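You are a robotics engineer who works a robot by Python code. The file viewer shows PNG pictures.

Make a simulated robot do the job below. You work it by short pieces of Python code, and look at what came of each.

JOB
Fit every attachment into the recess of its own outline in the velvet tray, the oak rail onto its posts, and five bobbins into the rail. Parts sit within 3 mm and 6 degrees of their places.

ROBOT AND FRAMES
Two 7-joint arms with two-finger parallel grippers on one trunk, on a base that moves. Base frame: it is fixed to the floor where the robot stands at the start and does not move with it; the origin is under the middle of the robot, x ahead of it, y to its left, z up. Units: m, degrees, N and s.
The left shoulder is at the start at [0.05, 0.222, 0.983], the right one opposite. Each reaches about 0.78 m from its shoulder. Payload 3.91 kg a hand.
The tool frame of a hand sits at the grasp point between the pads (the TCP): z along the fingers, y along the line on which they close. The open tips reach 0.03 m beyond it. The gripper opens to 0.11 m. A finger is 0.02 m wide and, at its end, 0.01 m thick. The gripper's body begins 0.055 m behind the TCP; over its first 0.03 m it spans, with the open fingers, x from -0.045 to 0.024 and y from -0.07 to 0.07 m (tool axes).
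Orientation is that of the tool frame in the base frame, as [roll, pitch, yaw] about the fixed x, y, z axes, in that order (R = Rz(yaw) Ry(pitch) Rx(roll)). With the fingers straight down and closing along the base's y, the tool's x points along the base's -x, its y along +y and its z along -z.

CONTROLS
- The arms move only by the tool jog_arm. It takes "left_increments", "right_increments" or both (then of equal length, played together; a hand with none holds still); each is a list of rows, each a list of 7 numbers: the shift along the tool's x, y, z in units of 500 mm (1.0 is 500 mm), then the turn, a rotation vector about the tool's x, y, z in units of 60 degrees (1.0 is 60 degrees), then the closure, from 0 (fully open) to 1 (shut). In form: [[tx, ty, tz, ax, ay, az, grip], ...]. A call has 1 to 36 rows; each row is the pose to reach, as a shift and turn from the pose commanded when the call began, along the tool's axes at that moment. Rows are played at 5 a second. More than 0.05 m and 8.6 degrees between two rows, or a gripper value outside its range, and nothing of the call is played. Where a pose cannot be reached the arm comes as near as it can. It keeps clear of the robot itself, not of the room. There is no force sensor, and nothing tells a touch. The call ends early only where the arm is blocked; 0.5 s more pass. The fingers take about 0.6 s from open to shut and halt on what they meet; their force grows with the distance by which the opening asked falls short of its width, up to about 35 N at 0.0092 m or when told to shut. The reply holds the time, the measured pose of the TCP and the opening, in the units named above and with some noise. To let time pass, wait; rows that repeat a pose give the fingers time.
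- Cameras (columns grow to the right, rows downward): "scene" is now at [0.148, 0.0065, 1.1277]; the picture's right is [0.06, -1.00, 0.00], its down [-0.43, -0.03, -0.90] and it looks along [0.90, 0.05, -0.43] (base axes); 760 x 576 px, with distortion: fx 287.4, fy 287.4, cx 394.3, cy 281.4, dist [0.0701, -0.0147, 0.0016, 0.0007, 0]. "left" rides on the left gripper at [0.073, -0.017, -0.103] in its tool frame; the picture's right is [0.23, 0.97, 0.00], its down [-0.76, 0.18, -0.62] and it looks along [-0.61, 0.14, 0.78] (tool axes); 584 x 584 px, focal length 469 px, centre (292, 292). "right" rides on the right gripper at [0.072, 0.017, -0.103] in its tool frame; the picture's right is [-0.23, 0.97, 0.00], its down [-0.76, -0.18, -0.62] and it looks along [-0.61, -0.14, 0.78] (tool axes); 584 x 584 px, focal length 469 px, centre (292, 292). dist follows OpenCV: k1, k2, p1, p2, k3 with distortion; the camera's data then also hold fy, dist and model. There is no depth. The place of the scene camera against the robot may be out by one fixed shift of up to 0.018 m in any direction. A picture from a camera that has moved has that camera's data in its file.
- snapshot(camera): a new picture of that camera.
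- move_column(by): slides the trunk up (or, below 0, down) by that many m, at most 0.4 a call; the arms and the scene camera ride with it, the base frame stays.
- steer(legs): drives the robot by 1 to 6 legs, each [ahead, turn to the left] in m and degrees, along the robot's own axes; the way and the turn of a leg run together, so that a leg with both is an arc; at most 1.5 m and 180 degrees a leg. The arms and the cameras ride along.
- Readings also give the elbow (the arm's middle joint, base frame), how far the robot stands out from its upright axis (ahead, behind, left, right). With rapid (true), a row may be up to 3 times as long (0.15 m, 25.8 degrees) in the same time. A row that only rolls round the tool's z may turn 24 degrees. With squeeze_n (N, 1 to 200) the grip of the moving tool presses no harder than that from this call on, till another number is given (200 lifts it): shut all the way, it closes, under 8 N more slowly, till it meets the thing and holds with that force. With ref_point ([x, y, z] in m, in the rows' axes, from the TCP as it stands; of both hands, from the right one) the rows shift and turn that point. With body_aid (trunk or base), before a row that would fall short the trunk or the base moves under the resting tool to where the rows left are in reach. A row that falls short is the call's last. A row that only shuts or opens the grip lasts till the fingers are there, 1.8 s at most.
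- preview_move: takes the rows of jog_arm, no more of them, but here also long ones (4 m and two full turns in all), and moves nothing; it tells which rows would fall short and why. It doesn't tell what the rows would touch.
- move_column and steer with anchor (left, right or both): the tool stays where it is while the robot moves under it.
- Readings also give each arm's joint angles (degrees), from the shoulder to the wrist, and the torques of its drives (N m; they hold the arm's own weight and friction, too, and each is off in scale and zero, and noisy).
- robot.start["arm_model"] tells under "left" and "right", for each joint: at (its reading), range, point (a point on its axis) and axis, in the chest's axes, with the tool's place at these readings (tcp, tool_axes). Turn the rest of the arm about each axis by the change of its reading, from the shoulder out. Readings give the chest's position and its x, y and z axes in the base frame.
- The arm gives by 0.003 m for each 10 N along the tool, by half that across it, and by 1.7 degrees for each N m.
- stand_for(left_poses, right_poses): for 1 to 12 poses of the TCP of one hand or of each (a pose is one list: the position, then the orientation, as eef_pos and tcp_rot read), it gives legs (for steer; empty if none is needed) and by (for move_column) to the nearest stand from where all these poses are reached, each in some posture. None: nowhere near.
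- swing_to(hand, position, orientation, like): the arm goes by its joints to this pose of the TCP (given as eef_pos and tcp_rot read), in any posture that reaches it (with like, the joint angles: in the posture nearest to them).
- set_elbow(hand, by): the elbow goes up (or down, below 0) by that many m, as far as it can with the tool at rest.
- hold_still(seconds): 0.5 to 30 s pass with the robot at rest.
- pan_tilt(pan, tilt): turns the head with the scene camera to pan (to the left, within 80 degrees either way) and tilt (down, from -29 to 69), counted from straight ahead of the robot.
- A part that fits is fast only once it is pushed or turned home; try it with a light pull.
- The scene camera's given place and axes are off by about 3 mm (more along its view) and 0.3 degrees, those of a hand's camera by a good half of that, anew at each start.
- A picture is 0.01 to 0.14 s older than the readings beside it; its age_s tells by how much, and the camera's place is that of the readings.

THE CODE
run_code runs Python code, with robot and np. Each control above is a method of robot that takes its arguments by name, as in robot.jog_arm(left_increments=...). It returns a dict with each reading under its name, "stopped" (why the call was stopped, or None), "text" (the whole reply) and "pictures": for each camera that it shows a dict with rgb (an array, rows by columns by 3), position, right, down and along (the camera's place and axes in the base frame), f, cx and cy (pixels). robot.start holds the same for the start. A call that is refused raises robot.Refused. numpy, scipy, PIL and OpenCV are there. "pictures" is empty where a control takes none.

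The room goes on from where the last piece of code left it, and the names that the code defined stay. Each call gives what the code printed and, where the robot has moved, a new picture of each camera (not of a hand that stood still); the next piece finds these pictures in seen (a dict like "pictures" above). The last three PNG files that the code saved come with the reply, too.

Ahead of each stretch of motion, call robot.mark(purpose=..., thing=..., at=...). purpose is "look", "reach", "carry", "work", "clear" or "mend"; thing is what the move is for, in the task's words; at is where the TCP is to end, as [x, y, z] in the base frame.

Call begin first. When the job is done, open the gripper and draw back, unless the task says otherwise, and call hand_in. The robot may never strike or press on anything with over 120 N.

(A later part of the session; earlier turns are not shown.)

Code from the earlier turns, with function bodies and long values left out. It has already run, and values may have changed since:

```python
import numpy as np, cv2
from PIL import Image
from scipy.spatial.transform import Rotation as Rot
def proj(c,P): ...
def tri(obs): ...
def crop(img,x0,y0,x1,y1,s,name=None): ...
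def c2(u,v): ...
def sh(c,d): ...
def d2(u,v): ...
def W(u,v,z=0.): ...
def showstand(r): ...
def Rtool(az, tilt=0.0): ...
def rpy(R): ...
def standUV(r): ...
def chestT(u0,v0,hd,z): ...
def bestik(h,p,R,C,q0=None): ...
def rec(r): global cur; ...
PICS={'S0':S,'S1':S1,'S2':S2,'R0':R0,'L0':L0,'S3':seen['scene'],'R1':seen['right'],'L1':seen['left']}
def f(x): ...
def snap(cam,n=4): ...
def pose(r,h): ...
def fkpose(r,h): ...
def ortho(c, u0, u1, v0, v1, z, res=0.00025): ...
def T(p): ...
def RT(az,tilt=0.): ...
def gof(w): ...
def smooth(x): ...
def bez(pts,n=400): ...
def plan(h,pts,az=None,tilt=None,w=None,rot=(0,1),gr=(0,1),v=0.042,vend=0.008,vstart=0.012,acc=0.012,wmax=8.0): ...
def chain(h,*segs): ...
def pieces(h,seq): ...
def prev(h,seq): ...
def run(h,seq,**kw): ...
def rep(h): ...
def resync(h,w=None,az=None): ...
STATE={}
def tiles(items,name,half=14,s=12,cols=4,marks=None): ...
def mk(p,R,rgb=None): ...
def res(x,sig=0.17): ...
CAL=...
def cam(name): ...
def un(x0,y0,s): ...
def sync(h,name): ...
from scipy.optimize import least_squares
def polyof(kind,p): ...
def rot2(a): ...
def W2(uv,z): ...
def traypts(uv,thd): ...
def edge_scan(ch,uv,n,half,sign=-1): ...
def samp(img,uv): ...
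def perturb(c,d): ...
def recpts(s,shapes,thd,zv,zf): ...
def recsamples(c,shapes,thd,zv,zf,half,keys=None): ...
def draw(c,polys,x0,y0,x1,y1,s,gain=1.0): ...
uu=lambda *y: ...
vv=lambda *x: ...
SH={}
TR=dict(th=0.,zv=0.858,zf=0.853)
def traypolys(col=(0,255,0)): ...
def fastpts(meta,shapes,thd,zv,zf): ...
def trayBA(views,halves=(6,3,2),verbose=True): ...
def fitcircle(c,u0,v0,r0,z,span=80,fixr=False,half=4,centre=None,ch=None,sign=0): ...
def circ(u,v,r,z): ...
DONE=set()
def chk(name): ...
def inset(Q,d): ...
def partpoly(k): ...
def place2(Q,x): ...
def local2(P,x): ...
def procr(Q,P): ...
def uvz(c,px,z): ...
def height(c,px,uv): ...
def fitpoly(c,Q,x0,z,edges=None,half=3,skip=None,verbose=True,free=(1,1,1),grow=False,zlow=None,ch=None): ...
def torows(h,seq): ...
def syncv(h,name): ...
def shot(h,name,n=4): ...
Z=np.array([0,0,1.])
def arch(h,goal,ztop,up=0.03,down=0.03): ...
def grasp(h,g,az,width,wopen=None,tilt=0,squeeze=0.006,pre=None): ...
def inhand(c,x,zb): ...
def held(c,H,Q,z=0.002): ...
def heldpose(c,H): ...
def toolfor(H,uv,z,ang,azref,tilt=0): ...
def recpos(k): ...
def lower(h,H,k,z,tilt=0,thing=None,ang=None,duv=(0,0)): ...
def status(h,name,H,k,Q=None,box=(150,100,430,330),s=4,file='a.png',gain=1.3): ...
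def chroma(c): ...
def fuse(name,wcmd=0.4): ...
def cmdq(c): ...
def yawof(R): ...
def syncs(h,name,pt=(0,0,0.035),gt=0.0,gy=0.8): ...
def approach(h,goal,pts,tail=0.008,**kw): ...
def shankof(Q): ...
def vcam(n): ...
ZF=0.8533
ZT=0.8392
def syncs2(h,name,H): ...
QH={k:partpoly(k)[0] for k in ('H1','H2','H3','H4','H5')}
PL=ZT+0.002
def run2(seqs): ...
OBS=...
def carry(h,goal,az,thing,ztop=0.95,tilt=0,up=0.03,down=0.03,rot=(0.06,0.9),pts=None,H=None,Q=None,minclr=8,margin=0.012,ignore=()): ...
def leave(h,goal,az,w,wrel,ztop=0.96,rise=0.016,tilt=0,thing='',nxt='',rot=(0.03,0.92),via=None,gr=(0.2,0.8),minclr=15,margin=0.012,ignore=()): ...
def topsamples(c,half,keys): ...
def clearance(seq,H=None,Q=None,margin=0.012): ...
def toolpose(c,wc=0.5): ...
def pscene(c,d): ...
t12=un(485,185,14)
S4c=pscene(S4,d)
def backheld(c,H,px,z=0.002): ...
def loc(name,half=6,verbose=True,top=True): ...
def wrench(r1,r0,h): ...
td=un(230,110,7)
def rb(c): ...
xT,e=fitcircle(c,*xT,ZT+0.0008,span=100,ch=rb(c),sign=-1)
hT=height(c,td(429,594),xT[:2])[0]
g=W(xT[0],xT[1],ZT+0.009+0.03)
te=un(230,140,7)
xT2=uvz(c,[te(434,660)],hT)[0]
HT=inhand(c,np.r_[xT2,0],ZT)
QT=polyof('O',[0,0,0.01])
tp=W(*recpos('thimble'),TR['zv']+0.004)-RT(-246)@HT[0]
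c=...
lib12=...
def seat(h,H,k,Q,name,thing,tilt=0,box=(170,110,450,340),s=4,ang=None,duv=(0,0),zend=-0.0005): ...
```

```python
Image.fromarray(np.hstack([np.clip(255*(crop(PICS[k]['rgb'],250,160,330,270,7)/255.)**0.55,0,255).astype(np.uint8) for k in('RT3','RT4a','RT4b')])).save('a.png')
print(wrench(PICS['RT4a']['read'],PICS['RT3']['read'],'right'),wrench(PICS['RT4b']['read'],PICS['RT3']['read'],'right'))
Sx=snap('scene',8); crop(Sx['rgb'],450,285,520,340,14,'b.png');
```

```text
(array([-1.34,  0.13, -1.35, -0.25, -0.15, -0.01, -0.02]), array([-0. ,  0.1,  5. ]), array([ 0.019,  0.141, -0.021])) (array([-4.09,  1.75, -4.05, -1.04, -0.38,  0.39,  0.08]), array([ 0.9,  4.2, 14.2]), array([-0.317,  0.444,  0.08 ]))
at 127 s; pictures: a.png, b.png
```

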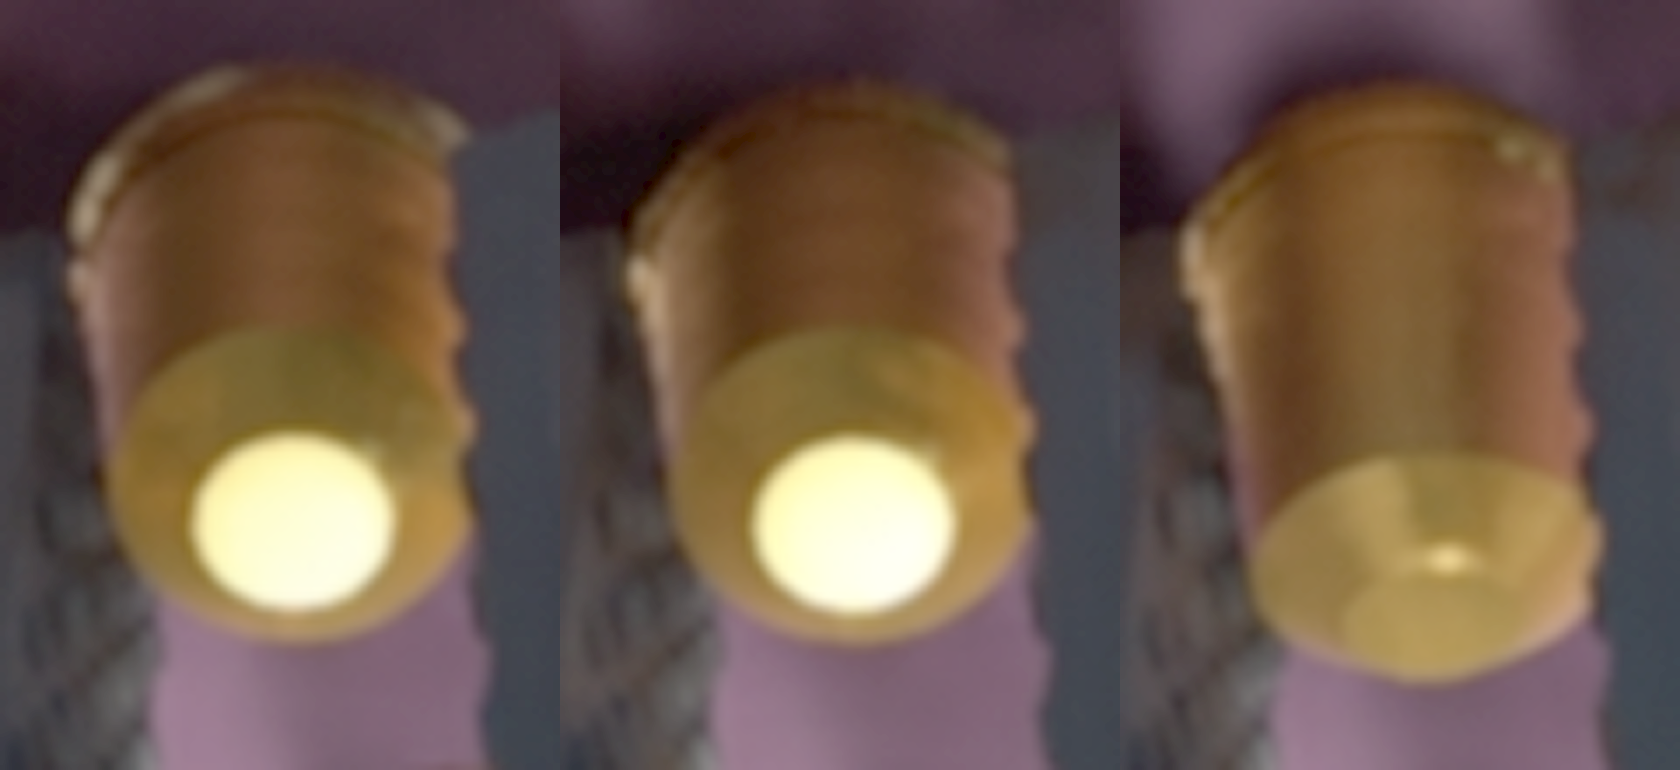

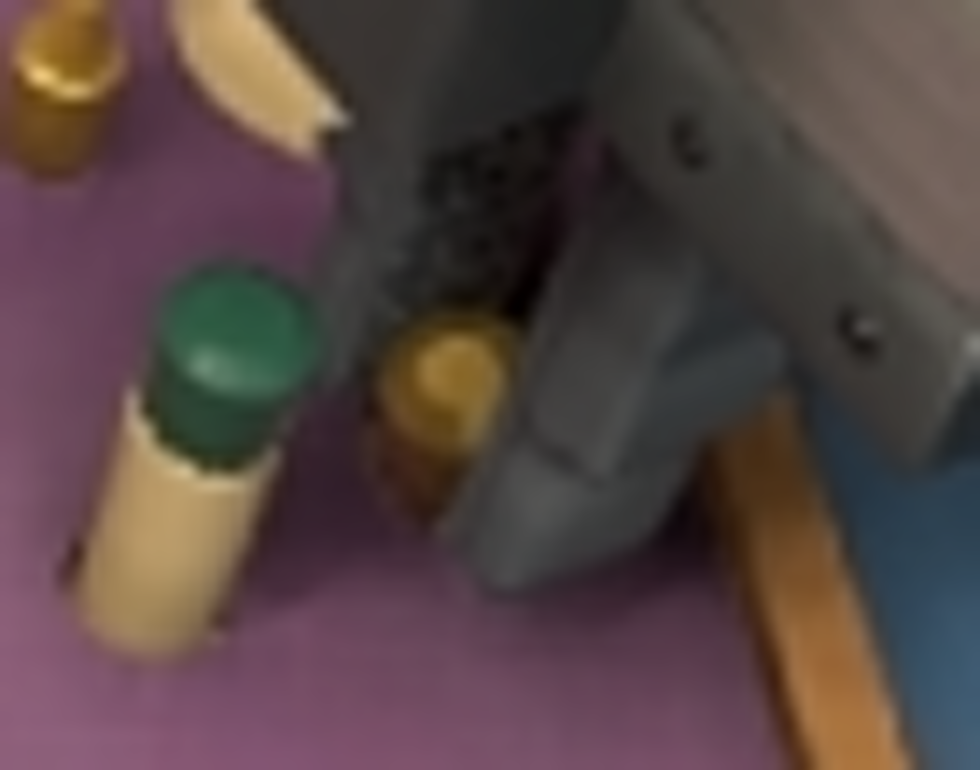

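```python
tf=un(250,160,7); ct=mk(CAL['right']['p'],CAL['right']['R'])
def thim(x,hh=(0.0,0.0177,0.0212)):
    R=Rot.from_euler('y',x[2],degrees=True).as_matrix(); o=np.array([x[0],x[3],x[1]])/1000   # tool frame, base centre; up = -z
    dcam=np.array([0.975,0.22,0])
    f=lambda r,h: o+R@(r*dcam-np.array([0,0,h]))
    return np.array([f(0.010,hh[0]),f(0.008,hh[1]),f(0,hh[2]),f(0.0043,hh[2]),f(-0.0043,hh[2])])
o4a=np.array([tf(290,82),tf(292,327),tf(293,523),tf(293,434),tf(293,613)])
o4b=np.array([tf(288,82),tf(305,453),tf(308,628),tf(310,572),tf(308,683)])
for z0 in (38.78,38.0):
    sa=least_squares(lambda x:np.r_[(proj(ct,thim(x))-o4a)[:,1],(x[1]-z0)*10,x[2]*10,x[3]],[0,z0,0,0]); print('a',sa.x.round(2),sa.fun.round(2))
    bias=(proj(ct,thim(sa.x))-o4a)[:,1]
    def piv(x): return np.array([x[0],x[1]])+(Rot.from_euler('y',x[2],degrees=True).as_matrix()@[0,0,-(z0-29.5)])[[0,2]]
    sb=least_squares(lambda x:np.r_[((proj(ct,thim(x))-o4b)[:,1]-bias)/0.4,(piv(x)-piv(sa.x))/np.array([1.,0.7]),x[3]],[0,z0,-20,0]); print('b',sb.x.round(2),sb.fun.round(2),piv(sb.x))
    p,R=vcam('RT4b')['tp']; Rt_=Rot.from_euler('y',sb.x[2],degrees=True).as_matrix(); o=np.array([sb.x[0],0,sb.x[1]])/1000; dirc=T(R@[-1,0,0])[:2]
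    for nm,q in (('near',[0.01,0,0]),('far',[-0.01,0,0])):
        X=T(p+R@(o+Rt_@q)); print(nm,'along',round(1000*(X[:2]-recpos('thimble'))@dirc,2),'z',round(1000*(X[2]-ZF),2))
print('tips z',1000*(p[2]-0.03-ZF))
```

```text
a [-2.300e-01  3.877e+01  2.000e-02 -0.000e+00] [ 2.26 -1.26 -0.14  0.2  -1.08 -0.09  0.17 -0.  ]
b [ 3.4  36.55 24.35 -0.05] [ 1.12  2.45 -1.57 -1.9  -0.38 -0.19 -1.99 -0.05] [-0.42773486 28.09513158]
near along -10.82 z 8.53
far along 7.42 z 0.32
a [ 2.200e-01  3.799e+01  2.000e-02 -0.000e+00] [ 2.02 -1.33 -0.03  0.24 -0.9  -0.07  0.16 -0.  ]
b [3.750e+00 3.589e+01 2.417e+01 1.000e-02] [ 1.15  2.45 -1.58 -1.9  -0.39  0.05 -1.94  0.01] [ 0.26602957 28.13440236]
near along -11.18 z 9.16
far along 7.08 z 1.01
tips z 10.978594643356821
at 127 s; pictures: none, as the robot has not moved
```

```python
da=RT(-246)@np.array([-1,0,0]); p0=STATE['right']['p'].copy(); tp=p0+da*0.0032+Z*0.0022
robot.mark(purpose="mend",thing="thimble",at=tp.tolist())
run('right',chain('right',[dict(p=p0+da*0.001+Z*0.0018),dict(p=p0+da*0.0022+Z*0.0022),dict(p=tp)])); shot('right','RT5')
c=status('right','RT5',HT,'thimble',None,box=(230,140,370,290),s=6,gain=1.8); print(wrench(PICS['RT5']['read'],PICS['RT3']['read'],'right'))
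Image.fromarray(np.hstack([np.clip(255*(crop(PICS[k]['rgb'],250,160,330,270,7)/255.)**0.55,0,255).astype(np.uint8) for k in('RT4b','RT5')])).save('b.png')
```

```text
right t 127.3 T [ 0.6119 -0.4468  0.8948] err mm [ 0.6 -1.7  2.7] rot err [-0.05 -0.13 -0.4 ] w 0.0162 q [75.4, 43.6, -82.8, 119.7, -100.8, 92.6, 140.8] elbow [ 0.52 -0.72  1.08] chest z 1.1292
loc RT5 31 86 med [0.17, 0.25, 0.25] d [ 0.53  0.34 -1.39] [ 0.02  0.06 -0.03] bias [-0.15 -0.01  0.08] sd [0.12 0.09 0.12 0.11 0.1  0.06]
thimble off mm [-0.46  1.93] z above floor 2.23 ang -6.49 tilt 0.19 cmd err [ 0.77 -0.96  2.21]
(array([-0.83, -0.66, -1.55,  0.69,  0.18, -0.12,  0.02]), array([ 2.8, -1.7,  4. ]), array([0.191, 0.398, 0.02 ]))
at 127 s; pictures: scene, a.png, b.png
```

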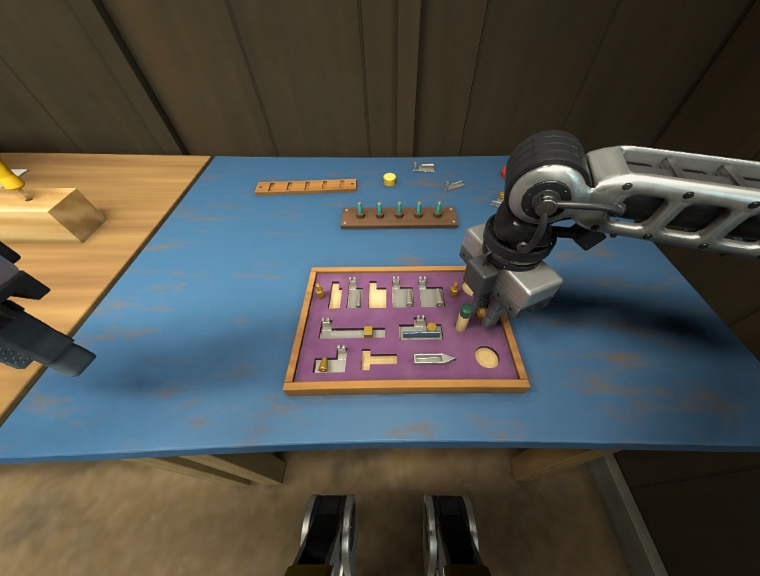

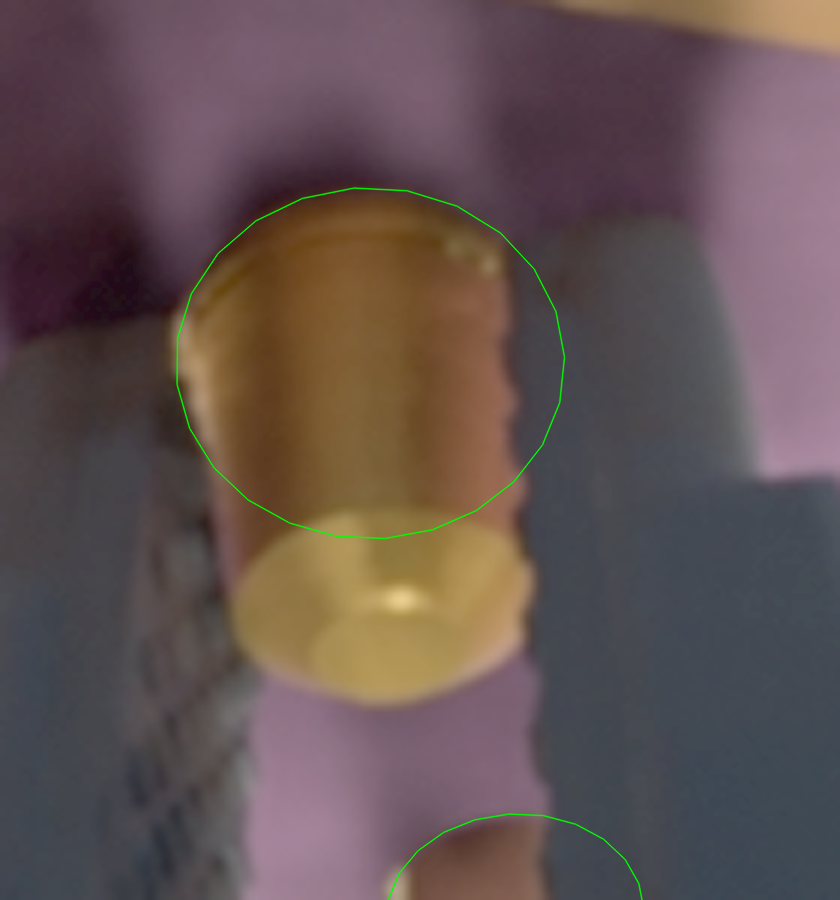

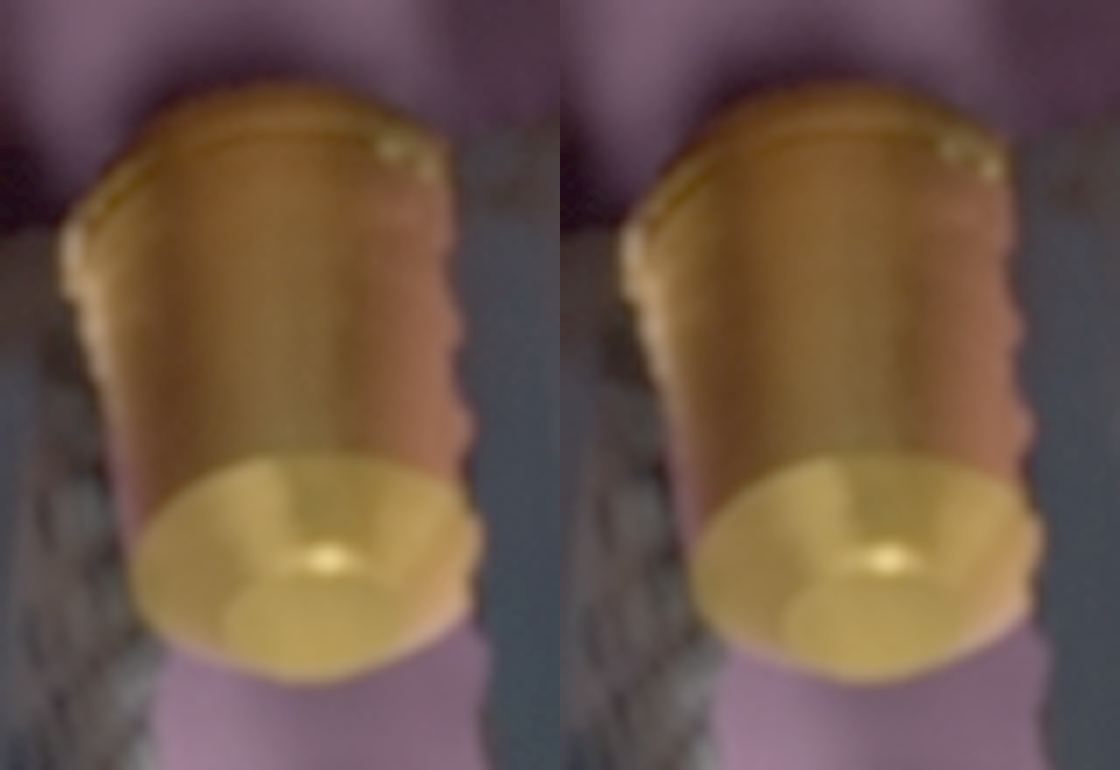

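```python
p0=STATE['right']['p'].copy(); tp=p0+da*0.001+Z*0.0028
robot.mark(purpose="mend",thing="thimble",at=tp.tolist())
run('right',chain('right',[dict(p=p0+da*0.0003+Z*0.0024),dict(p=tp)])); shot('right','RT6')
c=status('right','RT6',HT,'thimble',None,box=(230,140,370,290),s=6,gain=1.8); print(wrench(PICS['RT6']['read'],PICS['RT3']['read'],'right'))
```

```text
right t 128.0 T [ 0.6101 -0.4438  0.8939] err mm [-0.8  0.4 -1. ] rot err [ 0.  -0.  -0.3] w 0.0162 q [75.4, 43.4, -82.8, 119.9, -100.7, 92.7, 141.1] elbow [ 0.51 -0.72  1.07] chest z 1.1295
loc RT6 33 98 med [0.08, 0.38, 0.31] d [ 0.57 -0.59 -0.16] [-0.02  0.08 -0.1 ] bias [-0.12 -0.04  0.13] sd [0.11 0.09 0.12 0.1  0.1  0.06]
thimble off mm [-1.94  3.51] z above floor 2.41 ang -6.43 tilt 0.11 cmd err [-0.2  -0.3  -0.42]
(array([ 0.32, -0.23,  0.1 ,  0.64,  0.07,  0.14,  0.02]), array([ 2.2, -0.3, -1.4]), array([0.171, 0.311, 0.02 ]))
at 128 s; pictures: scene, a.png
```

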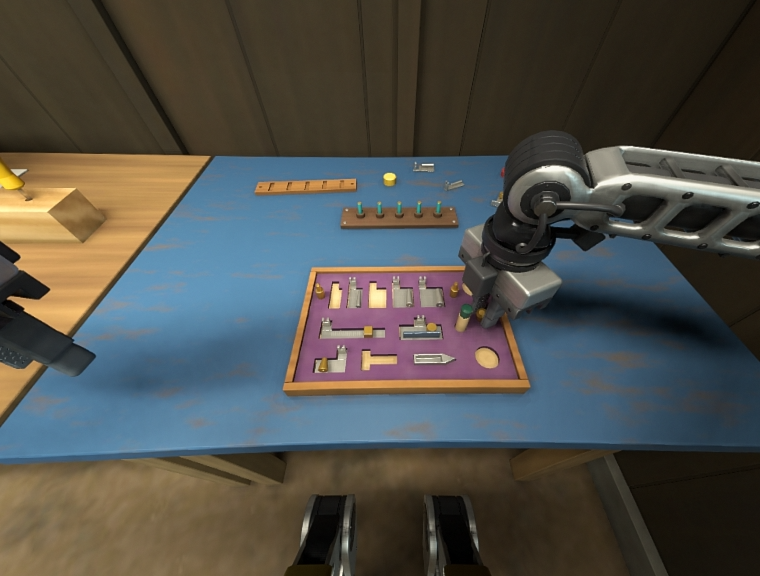

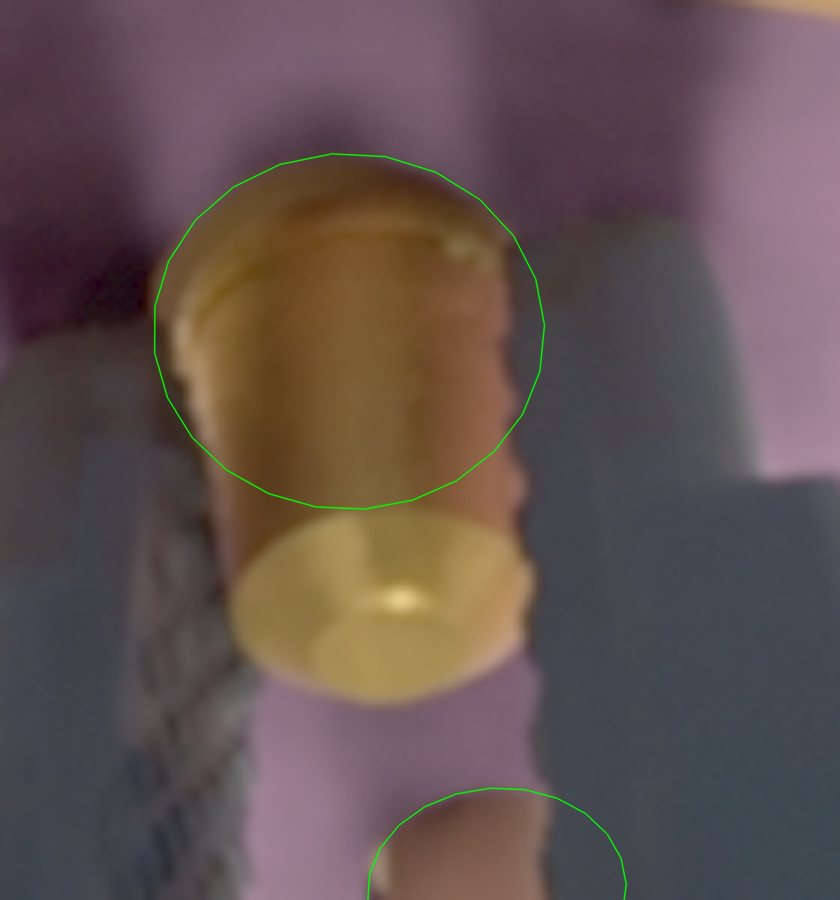

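```python
robot.mark(purpose="clear",thing="thimble",at=STATE['right']['p'].tolist())
run('right',chain('right',[dict(w=0.03)])); shot('right','RT7'); c=loc('RT7'); rc=recpos('thimble')
Image.fromarray(draw(c,traypolys()+[(circ(*rc,0.0043,ZF+0.0212),(255,0,0)),(circ(*rc,0.008,ZF+0.0177),(255,0,0))],220,140,370,290,6,1.8)).save('a.png')
```

```text
right t 128.5 T [ 0.61   -0.4438  0.8939] err mm [-0.9  0.4 -1. ] rot err [ 0.  -0.  -0.3] w 0.0299 q [75.4, 43.4, -82.8, 119.9, -100.7, 92.7, 141.1] elbow [ 0.51 -0.72  1.07] chest z 1.1296
loc RT7 37 100 med [0.15, 0.4, 0.32] d [ 0.47 -0.51 -0.19] [-0.02  0.05 -0.09] bias [-0.11  0.03  0.07] sd [0.1  0.1  0.12 0.11 0.1  0.05]
at 129 s; pictures: scene, right, a.png
```

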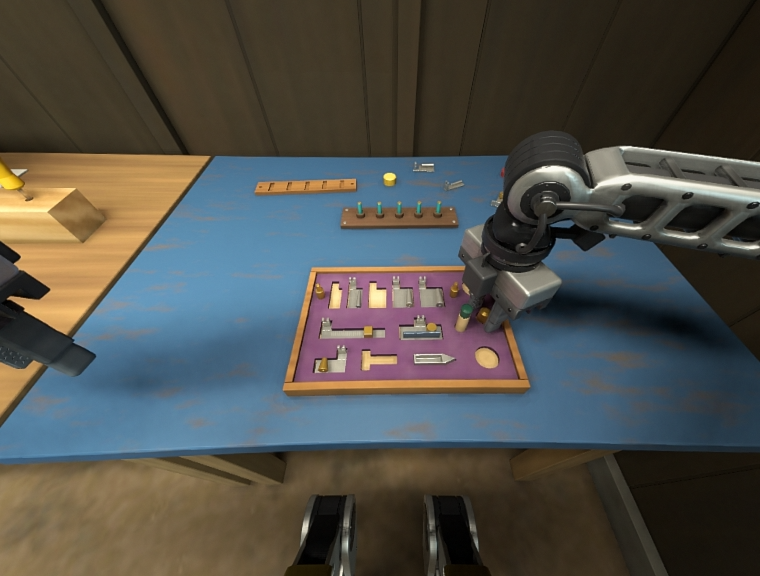

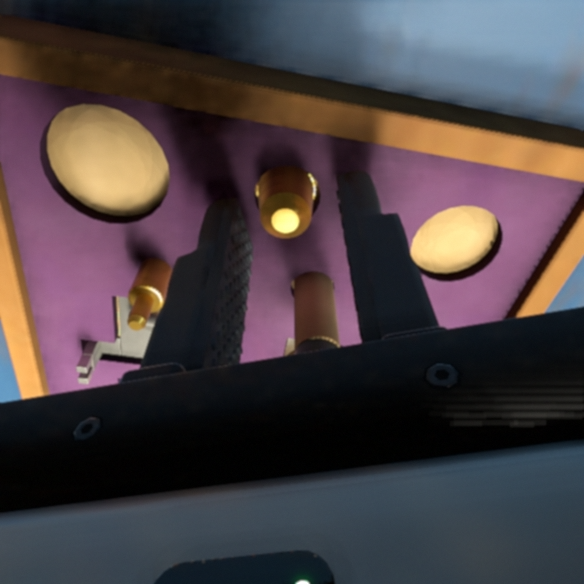

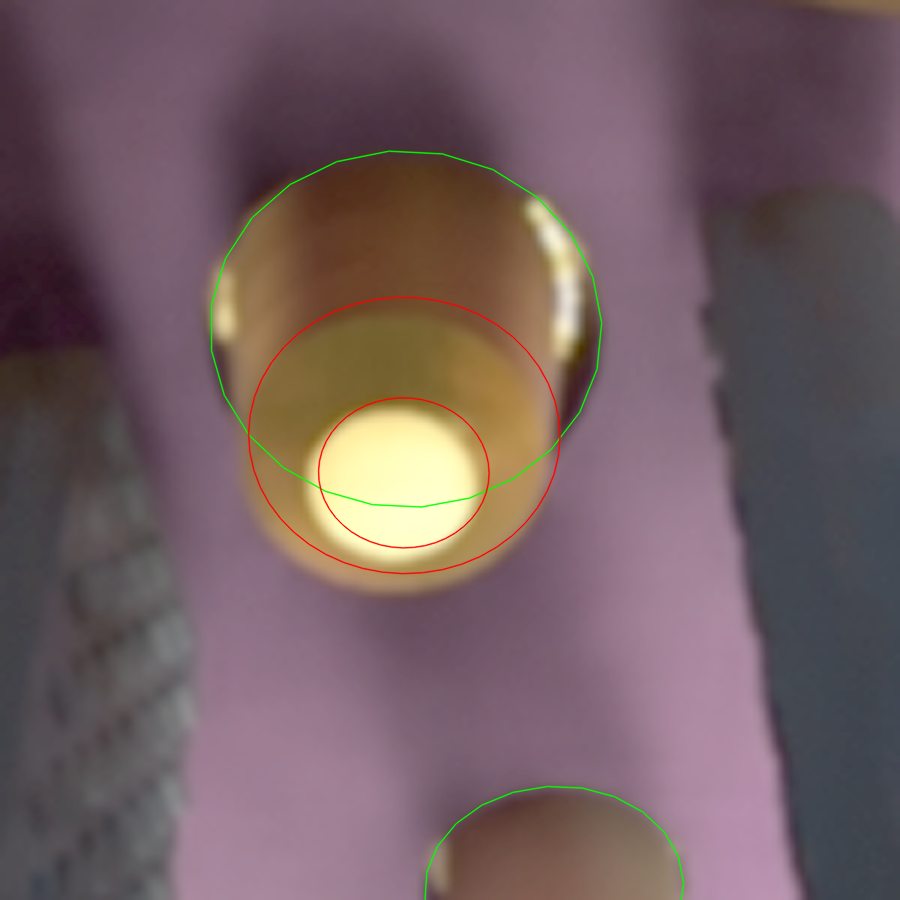

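```python
DONE.add('thimble')
Qq,_=partpoly('quilter'); print(Qq*1000)
Pq=uvz(S4c,[t12(68,292),t12(240,348)],ZT+0.001); print(Pq, uvz(S4c,[t12(240,125)],ZT+0.015))
xq=np.array([0.925,-0.55,60.]); a_=np.degrees(np.arctan2(*(Pq[0]-Pq[1])[::-1])); xq[2]=a_; xq[:2]=Pq.mean(0)-rot2(a_)@(Qq[0]+Qq[7])/2; print(xq)
c=cam('RT1'); xq=fitpoly(c,Qq,xq,PL,edges=[1,2,4,5],half=8); 
Image.fromarray(draw(c,[(W2(place2(Qq,xq),PL),(255,0,0))],0,0,130,135,7,1.3)).save('a.png')
crop(PICS['S4']['rgb'],375,140,535,200,9,'b.png');
```

```text
[[ 14.112267    16.85120813]
 [ 14.112267     6.90551599]
 [  6.10206288   6.90551599]
 [  6.10206288 -29.0622401 ]
 [ -6.06492134 -29.0622401 ]
 [ -6.06492134   6.90551599]
 [-14.14940854   6.90551599]
 [-14.14940854  16.85120813]]
[[ 0.91817179 -0.5313093 ]
 [ 0.90301651 -0.55445043]] [[ 0.94160841 -0.55971923]]
[ 0.92470142 -0.55209661 56.77896283]
fit [ 924.88 -550.11   61.16   -0.  ] {1: (6, 0.05), 2: (17, 0.08), 4: (17, 0.12), 5: (6, -0.04)}
at 129 s; pictures: a.png, b.png
```

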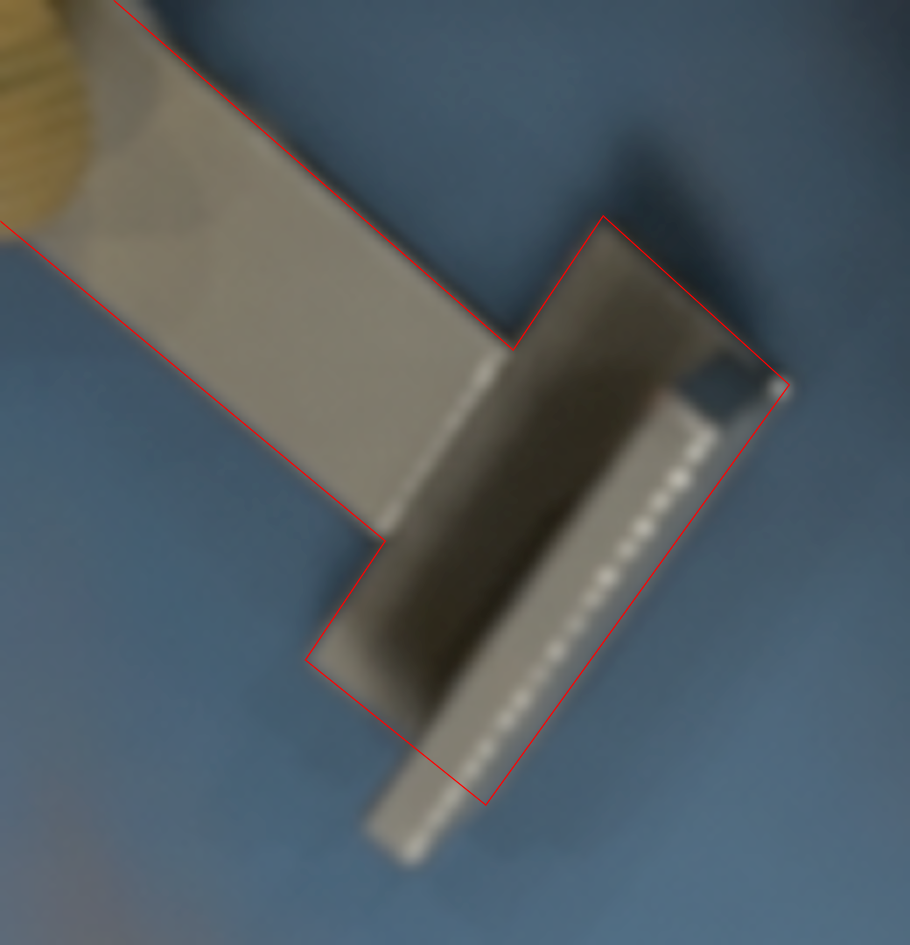

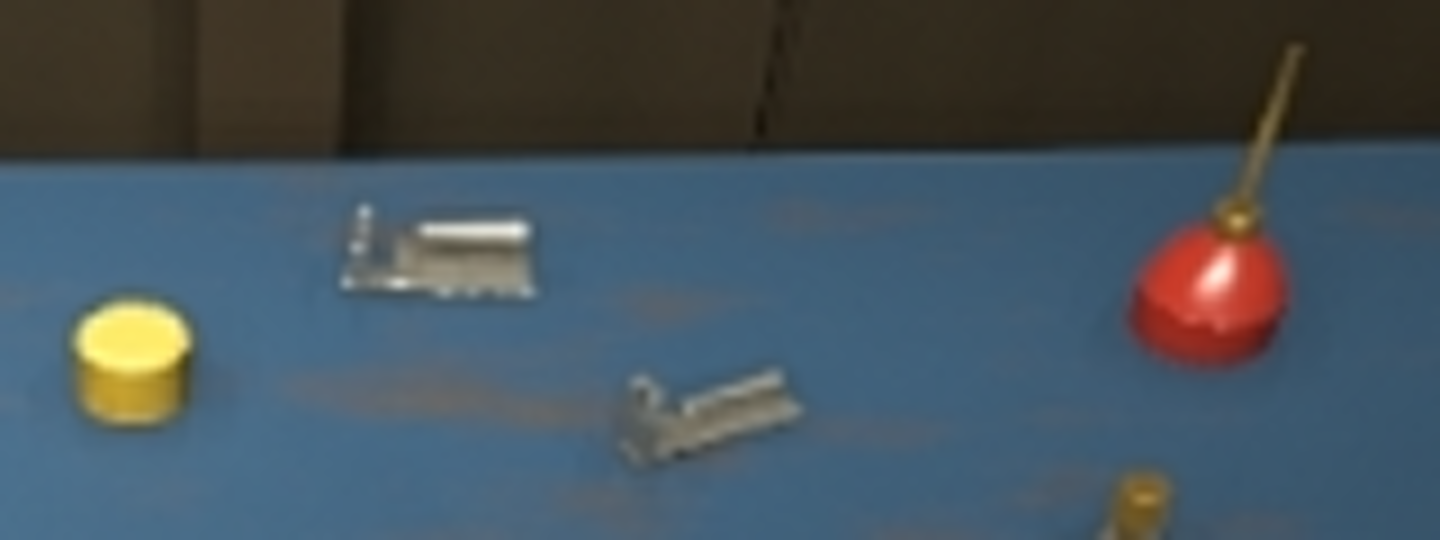

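```python
tg=un(375,140,9); th_=un(0,0,7)
fb=uvz(c,[th_(722,352),th_(770,392)],PL); print('fence base',local2(fb,xq)*1000,height(c,th_(670,386),fb[0]),height(c,th_(722,430),fb[1]))
def nearpt(c,px,r,z=None):
    P=uvz(c,[px],ZT if z is None else z)[0]; d=P-T(c['position'])[:2]; return P+r*d/np.linalg.norm(d)
wax0=nearpt(S4c,tg(133,427),0.015); oil0=nearpt(S4c,tg(1204,368),0.019)
print('wax',wax0,height(S4c,tg(133,337),wax0),'oil',oil0,[height(S4c,tg(*p),oil0) for p in((1297,45),(1238,216),(1211,292))])
print('wax L2',tri([(S4c,tg(133,337)),(vcam('L2'),(60+420.5/4.5-.5,160+632.5/4.5-.5))]))
Q1,Q3=QH['H1'],QH['H3']
for nm,pts in (('B',[tg(340,290),tg(538,297)]),('C',[tg(645,468),tg(803,412)])):
    P=uvz(S4c,pts,ZT+0.001); Q=Q3 if nm=='B' else Q1; x_,e=procr(Q[[0,5]],P); print(nm,x_,e)
    if nm=='B': xB=x_
    else: xC=x_
xB=fitpoly(vcam('L2'),Q3,xB,PL,half=3,grow=True)
Image.fromarray(np.hstack([draw(vcam('L2'),[(W2(place2(Q3,xB),PL),(255,0,0))],65,295,125,340,12),draw(S4c,[(W2(place2(Q3,xB),PL),(255,0,0)),(W2(place2(Q1,xC),PL),(255,0,0))],408,153,468,198,12)])).save('a.png')
cp=T(np.array(cur['chest position'])); print(cp,cur['robot x, y, heading'])
def tipT(uv,z,az,tilt): return W(uv[0],uv[1],z)-RT(az,tilt)@np.array([0,0,0.03])
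for hd,items_ in ((27,[('quilter',xq[:2],0.847,-120,0),('q place',recpos('quilter'),0.862,-180,0),('q place hi',recpos('quilter'),0.91,-180,0),('wax',wax0,0.85,-165,-25),('wax hi',wax0,0.88,-165,-25),('wax place',recpos('wax'),0.865,0,-25),('oil',oil0,0.85,-190,-27),('oil hi',oil0,0.90,-190,-27),('oil place',recpos('oil'),0.865,-180,-27),('oil place',recpos('oil'),0.865,-90,-27)]),
   (57,[('C',place2(shankof(Q1),xC)[0],0.847,xC[2]-180,0),('C place',(0.682,-0.22),0.862,-180,0),('B',place2(shankof(Q3),xB)[0],0.849,xB[2]-270,-15),('B place',(0.682,-0.281),0.863,-270,-15),('B place',(0.682,-0.281),0.863,-180,0),('rail',(0.983,-0.13),0.842,-90,0)])):
    C=chestT(cp[0],cp[1],hd-0.8,1.131)
    for nm,uv,z,az,tl in items_:
        print(hd,nm,az,tl,*bestik('right',tipT(uv,z,az,tl),RT(az,tl),C,[80,50,-82,70,-98,88,np.clip(-az-150,-160,160)]))
```

```text
fence base [[-13.09005778  13.8741373 ]
 [-13.21794063  16.41120361]] (np.float64(0.8486013207015196), np.float64(0.061477948144043996)) (np.float64(0.848624063215632), np.float64(0.06365476857584675))
wax [ 1.01185273 -0.30988677] (np.float64(0.8561579745979095), np.float64(0.2992682602850455)) oil [ 1.03541171 -0.60643351] [(np.float64(0.9152072801827671), np.float64(4.563530143763257)), (np.float64(0.87118936846842), np.float64(4.5706300978645915)), (np.float64(0.8499558181338995), np.float64(4.786762422561411))]
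wax L2 (array([ 1.03854188, -0.16641003,  0.85950848]), [0.4215084636940238, 0.7481284804888534])
B [ 1.07281117 -0.39283075 85.06386938] [1.73369817 1.73369817]
C [  0.99215173  -0.45756585 118.89737419] [0.27115558 0.27115558]
fit [1072.41 -390.22   86.28    1.74] {0: (7, 2.31), 1: (7, 0.65), 2: (9, -1.25), 3: (29, -0.03), 4: (23, -0.0), 5: (49, 0.01)}
[ 0.248994   -0.30199223  1.1296    ] [0.2907, -0.2604, 7.3]
27 quilter -120 0 [ 82.  60. -90.  53. -89.  82. -40.] 0.0 [ 0.73 -0.53  1.11]
27 q place -180 0 [  92.   41. -104.  137.  -99.   80.  123.] 0.0 [ 0.75 -0.44  1.13]
27 q place hi -180 0 [ 102.   42. -102.  138.  -87.   80.  122.] 0.0 [ 0.75 -0.44  1.18]
27 wax -165 -25 [  81.   33.  -89.   45. -104.   59.   28.] 0.0 [ 0.75 -0.4   1.09]
27 wax hi -165 -25 [  84.   34.  -89.   48. -103.   62.   28.] 0.0 [ 0.75 -0.4   1.11]
27 wax place 0 -25 [  64.   82.  -79.  134.  -78.   87. -103.] 0.0 [ 0.67 -0.63  1.11]
27 oil -190 -27 [  76.   57.  -83.   41. -102.   56.   24.] 0.0 [ 0.73 -0.52  1.09]
27 oil hi -190 -27 [  83.   59.  -84.   45. -103.   62.   24.] 0.0 [ 0.73 -0.53  1.11]
27 oil place -180 -27 [  99.   83. -121.  144. -133.   78.   94.] 20.3 [ 0.66 -0.63  1.13]
27 oil place -90 -27 [ 27. 104. -51. 127. -72.  44. -48.] 0.0 [ 0.61 -0.67  1.19]
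57 C -61.10262581044654 0 [ 16.  93. -35.  61. -77.  74. -95.] 0.0 [ 0.78 -0.43  1.14]
57 C place -180 0 [ 66.  83. -76. 131. -99.  85. 105.] 0.0 [ 0.8  -0.4   1.11]
57 B -183.72348793379462 -15 [ 69.  77. -76.  47. -97.  69.  32.] 0.0 [ 0.8  -0.37  1.1 ]
57 B place -270 -15 [ 142.  104. -147.  130. -100.  103.  172.] 51.0 [ 0.76 -0.47  1.07]
57 B place -180 0 [ 17. 104. -36. 138. -95.  68.  99.] 0.0 [ 0.77 -0.44  1.19]
57 rail -90 0 [ 82.  39. -88.  19. -89.  83. -54.] 0.0 [ 0.77 -0.18  1.1 ]
at 129 s; pictures: a.png
```

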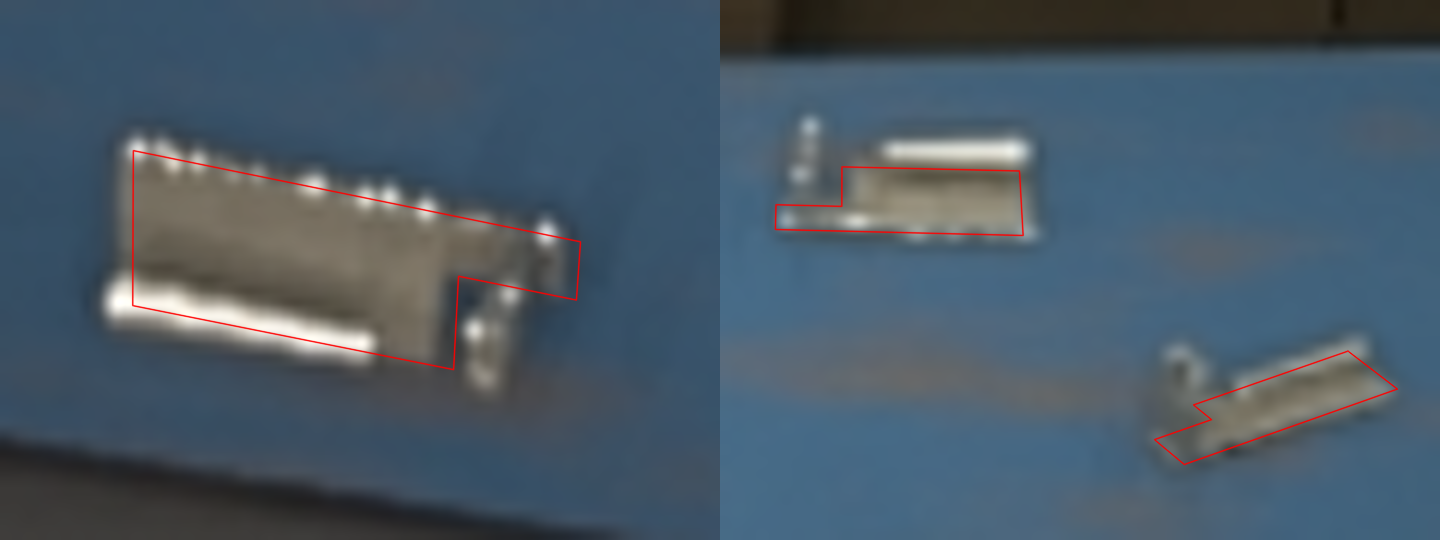

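```python
def standUV2(r):
    if r['legs'] is None: return None
    x,y=cur['chest position'][:2]; h=np.radians(cur['robot x, y, heading'][2])
    for a,t in r['legs']:
        t=np.radians(t)
        if abs(t)<1e-6: x+=a*np.cos(h); y+=a*np.sin(h)
        else: x+=a/t*(np.sin(h+t)-np.sin(h)); y+=-a/t*(np.cos(h+t)-np.cos(h))
        h+=t
    return T([x,y,0])[:2].round(3).tolist(),round(np.degrees(h)-8,1),r['by']
for u,v in ((0.93,-0.55),(1.0,-0.44),(1.02,-0.4),(1.07,-0.37),(1.15,-0.37),(0.985,-0.13)):
    print(u,v,standUV2(robot.stand_for(right_poses=[[*W(u,v,0.877),*rpy(RT(-120))]])))
Image.fromarray(np.hstack([np.clip(255*(crop(PICS[k]['rgb'],400,160,584,430,4)/255.)**0.55,0,255).astype(np.uint8) for k in('Ls3','Lr3')])).save('a.png')
Sx=snap('scene',4); Image.fromarray(np.clip(255*(crop(Sx['rgb'],240,440,540,576,4)/255.)**0.6,0,255).astype(np.uint8)).save('b.png')
```

```text
0.93 -0.55 ([0.323, -0.378], np.float64(29.3), -0.2)
1.0 -0.44 ([0.322, -0.453], np.float64(89.3), -0.2)
1.02 -0.4 ([0.323, -0.378], np.float64(89.3), -0.2)
1.07 -0.37 ([0.323, -0.378], np.float64(89.3), -0.2)
1.15 -0.37 None
0.985 -0.13 ([0.325, -0.228], np.float64(89.3), -0.2)
at 129 s; pictures: scene, a.png, b.png
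```

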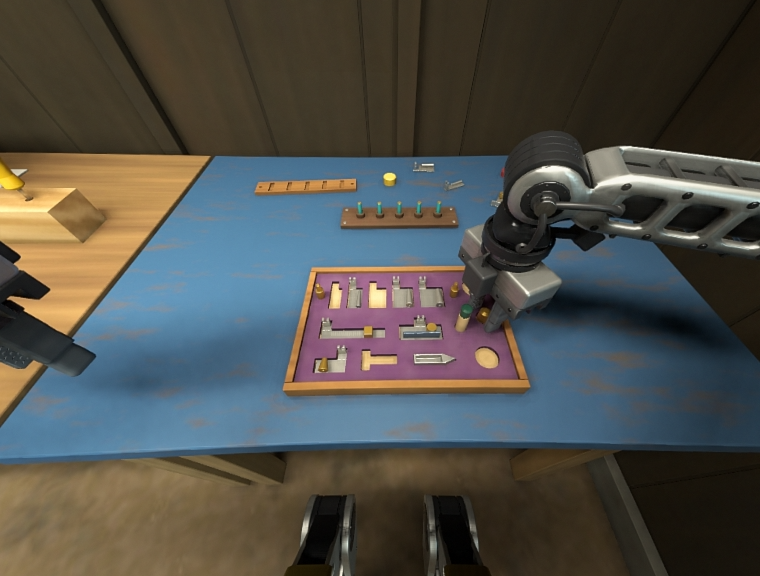

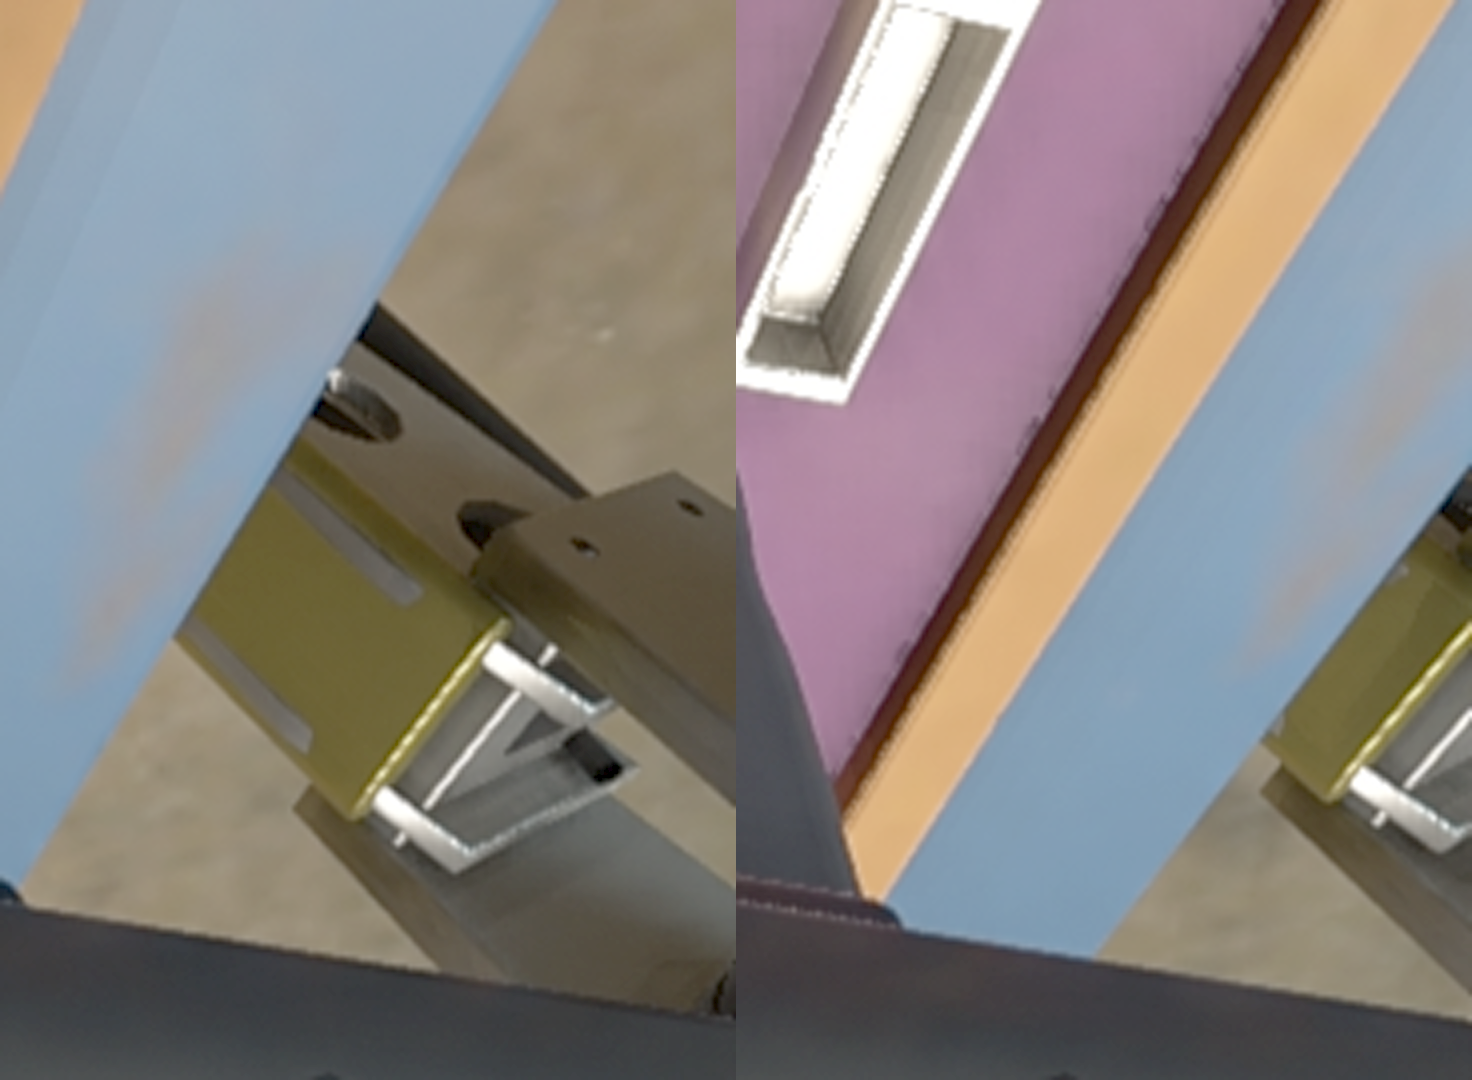

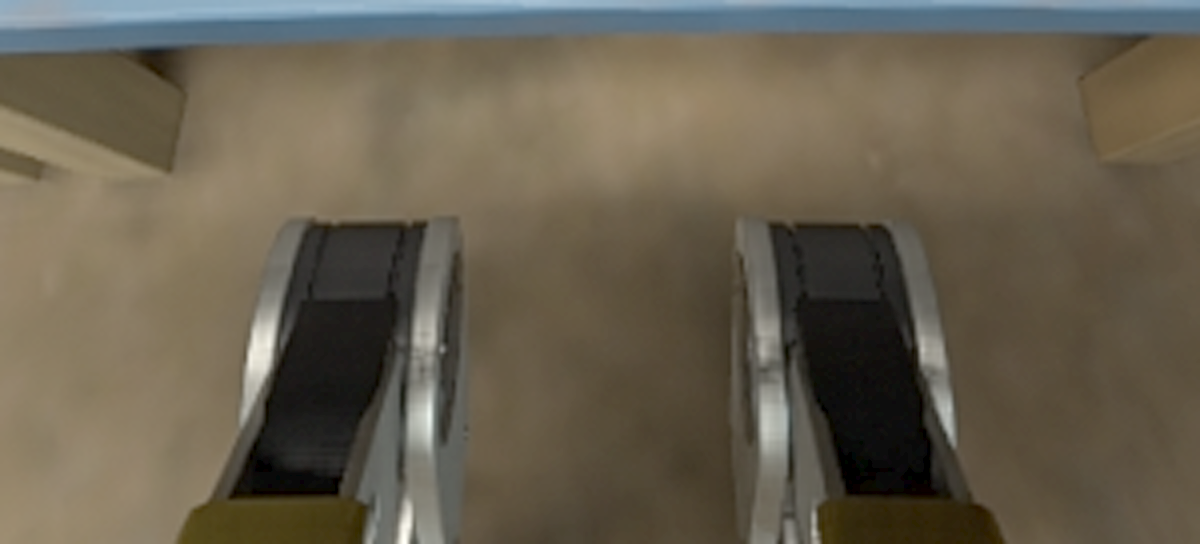

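```python
ti=un(400,160,4); cA,cB=vcam('Ls3'),vcam('Lr3')
def inrobot(P): 
    q=Rot.from_euler('z',-7.25,degrees=True).as_matrix()@(P-np.array([0.2885,-0.263,0])); return q.round(3),round(float(np.hypot(q[0],q[1])),3)
for a_,b_ in (((358,820),(597,802)),((293,806),(525,792)),((460,874),(718,853))):
    P,e=tri([(cA,ti(*a_)),(cB,ti(*b_))]); print(inrobot(P),np.round(e,1))
Image.fromarray(np.hstack([np.clip(255*(crop(PICS[k]['rgb'],440,210,584,430,5.2)/255.)**0.5,0,255).astype(np.uint8) for k in('Ls3','Ls4')])).save('a.png')
```

```text
(array([0.03 , 0.159, 0.679]), 0.162) [0.1 0.1]
(array([0.038, 0.17 , 0.667]), 0.175) [0.5 0.5]
(array([0.026, 0.14 , 0.712]), 0.142) [0.1 0.1]
at 129 s; pictures: a.png
```

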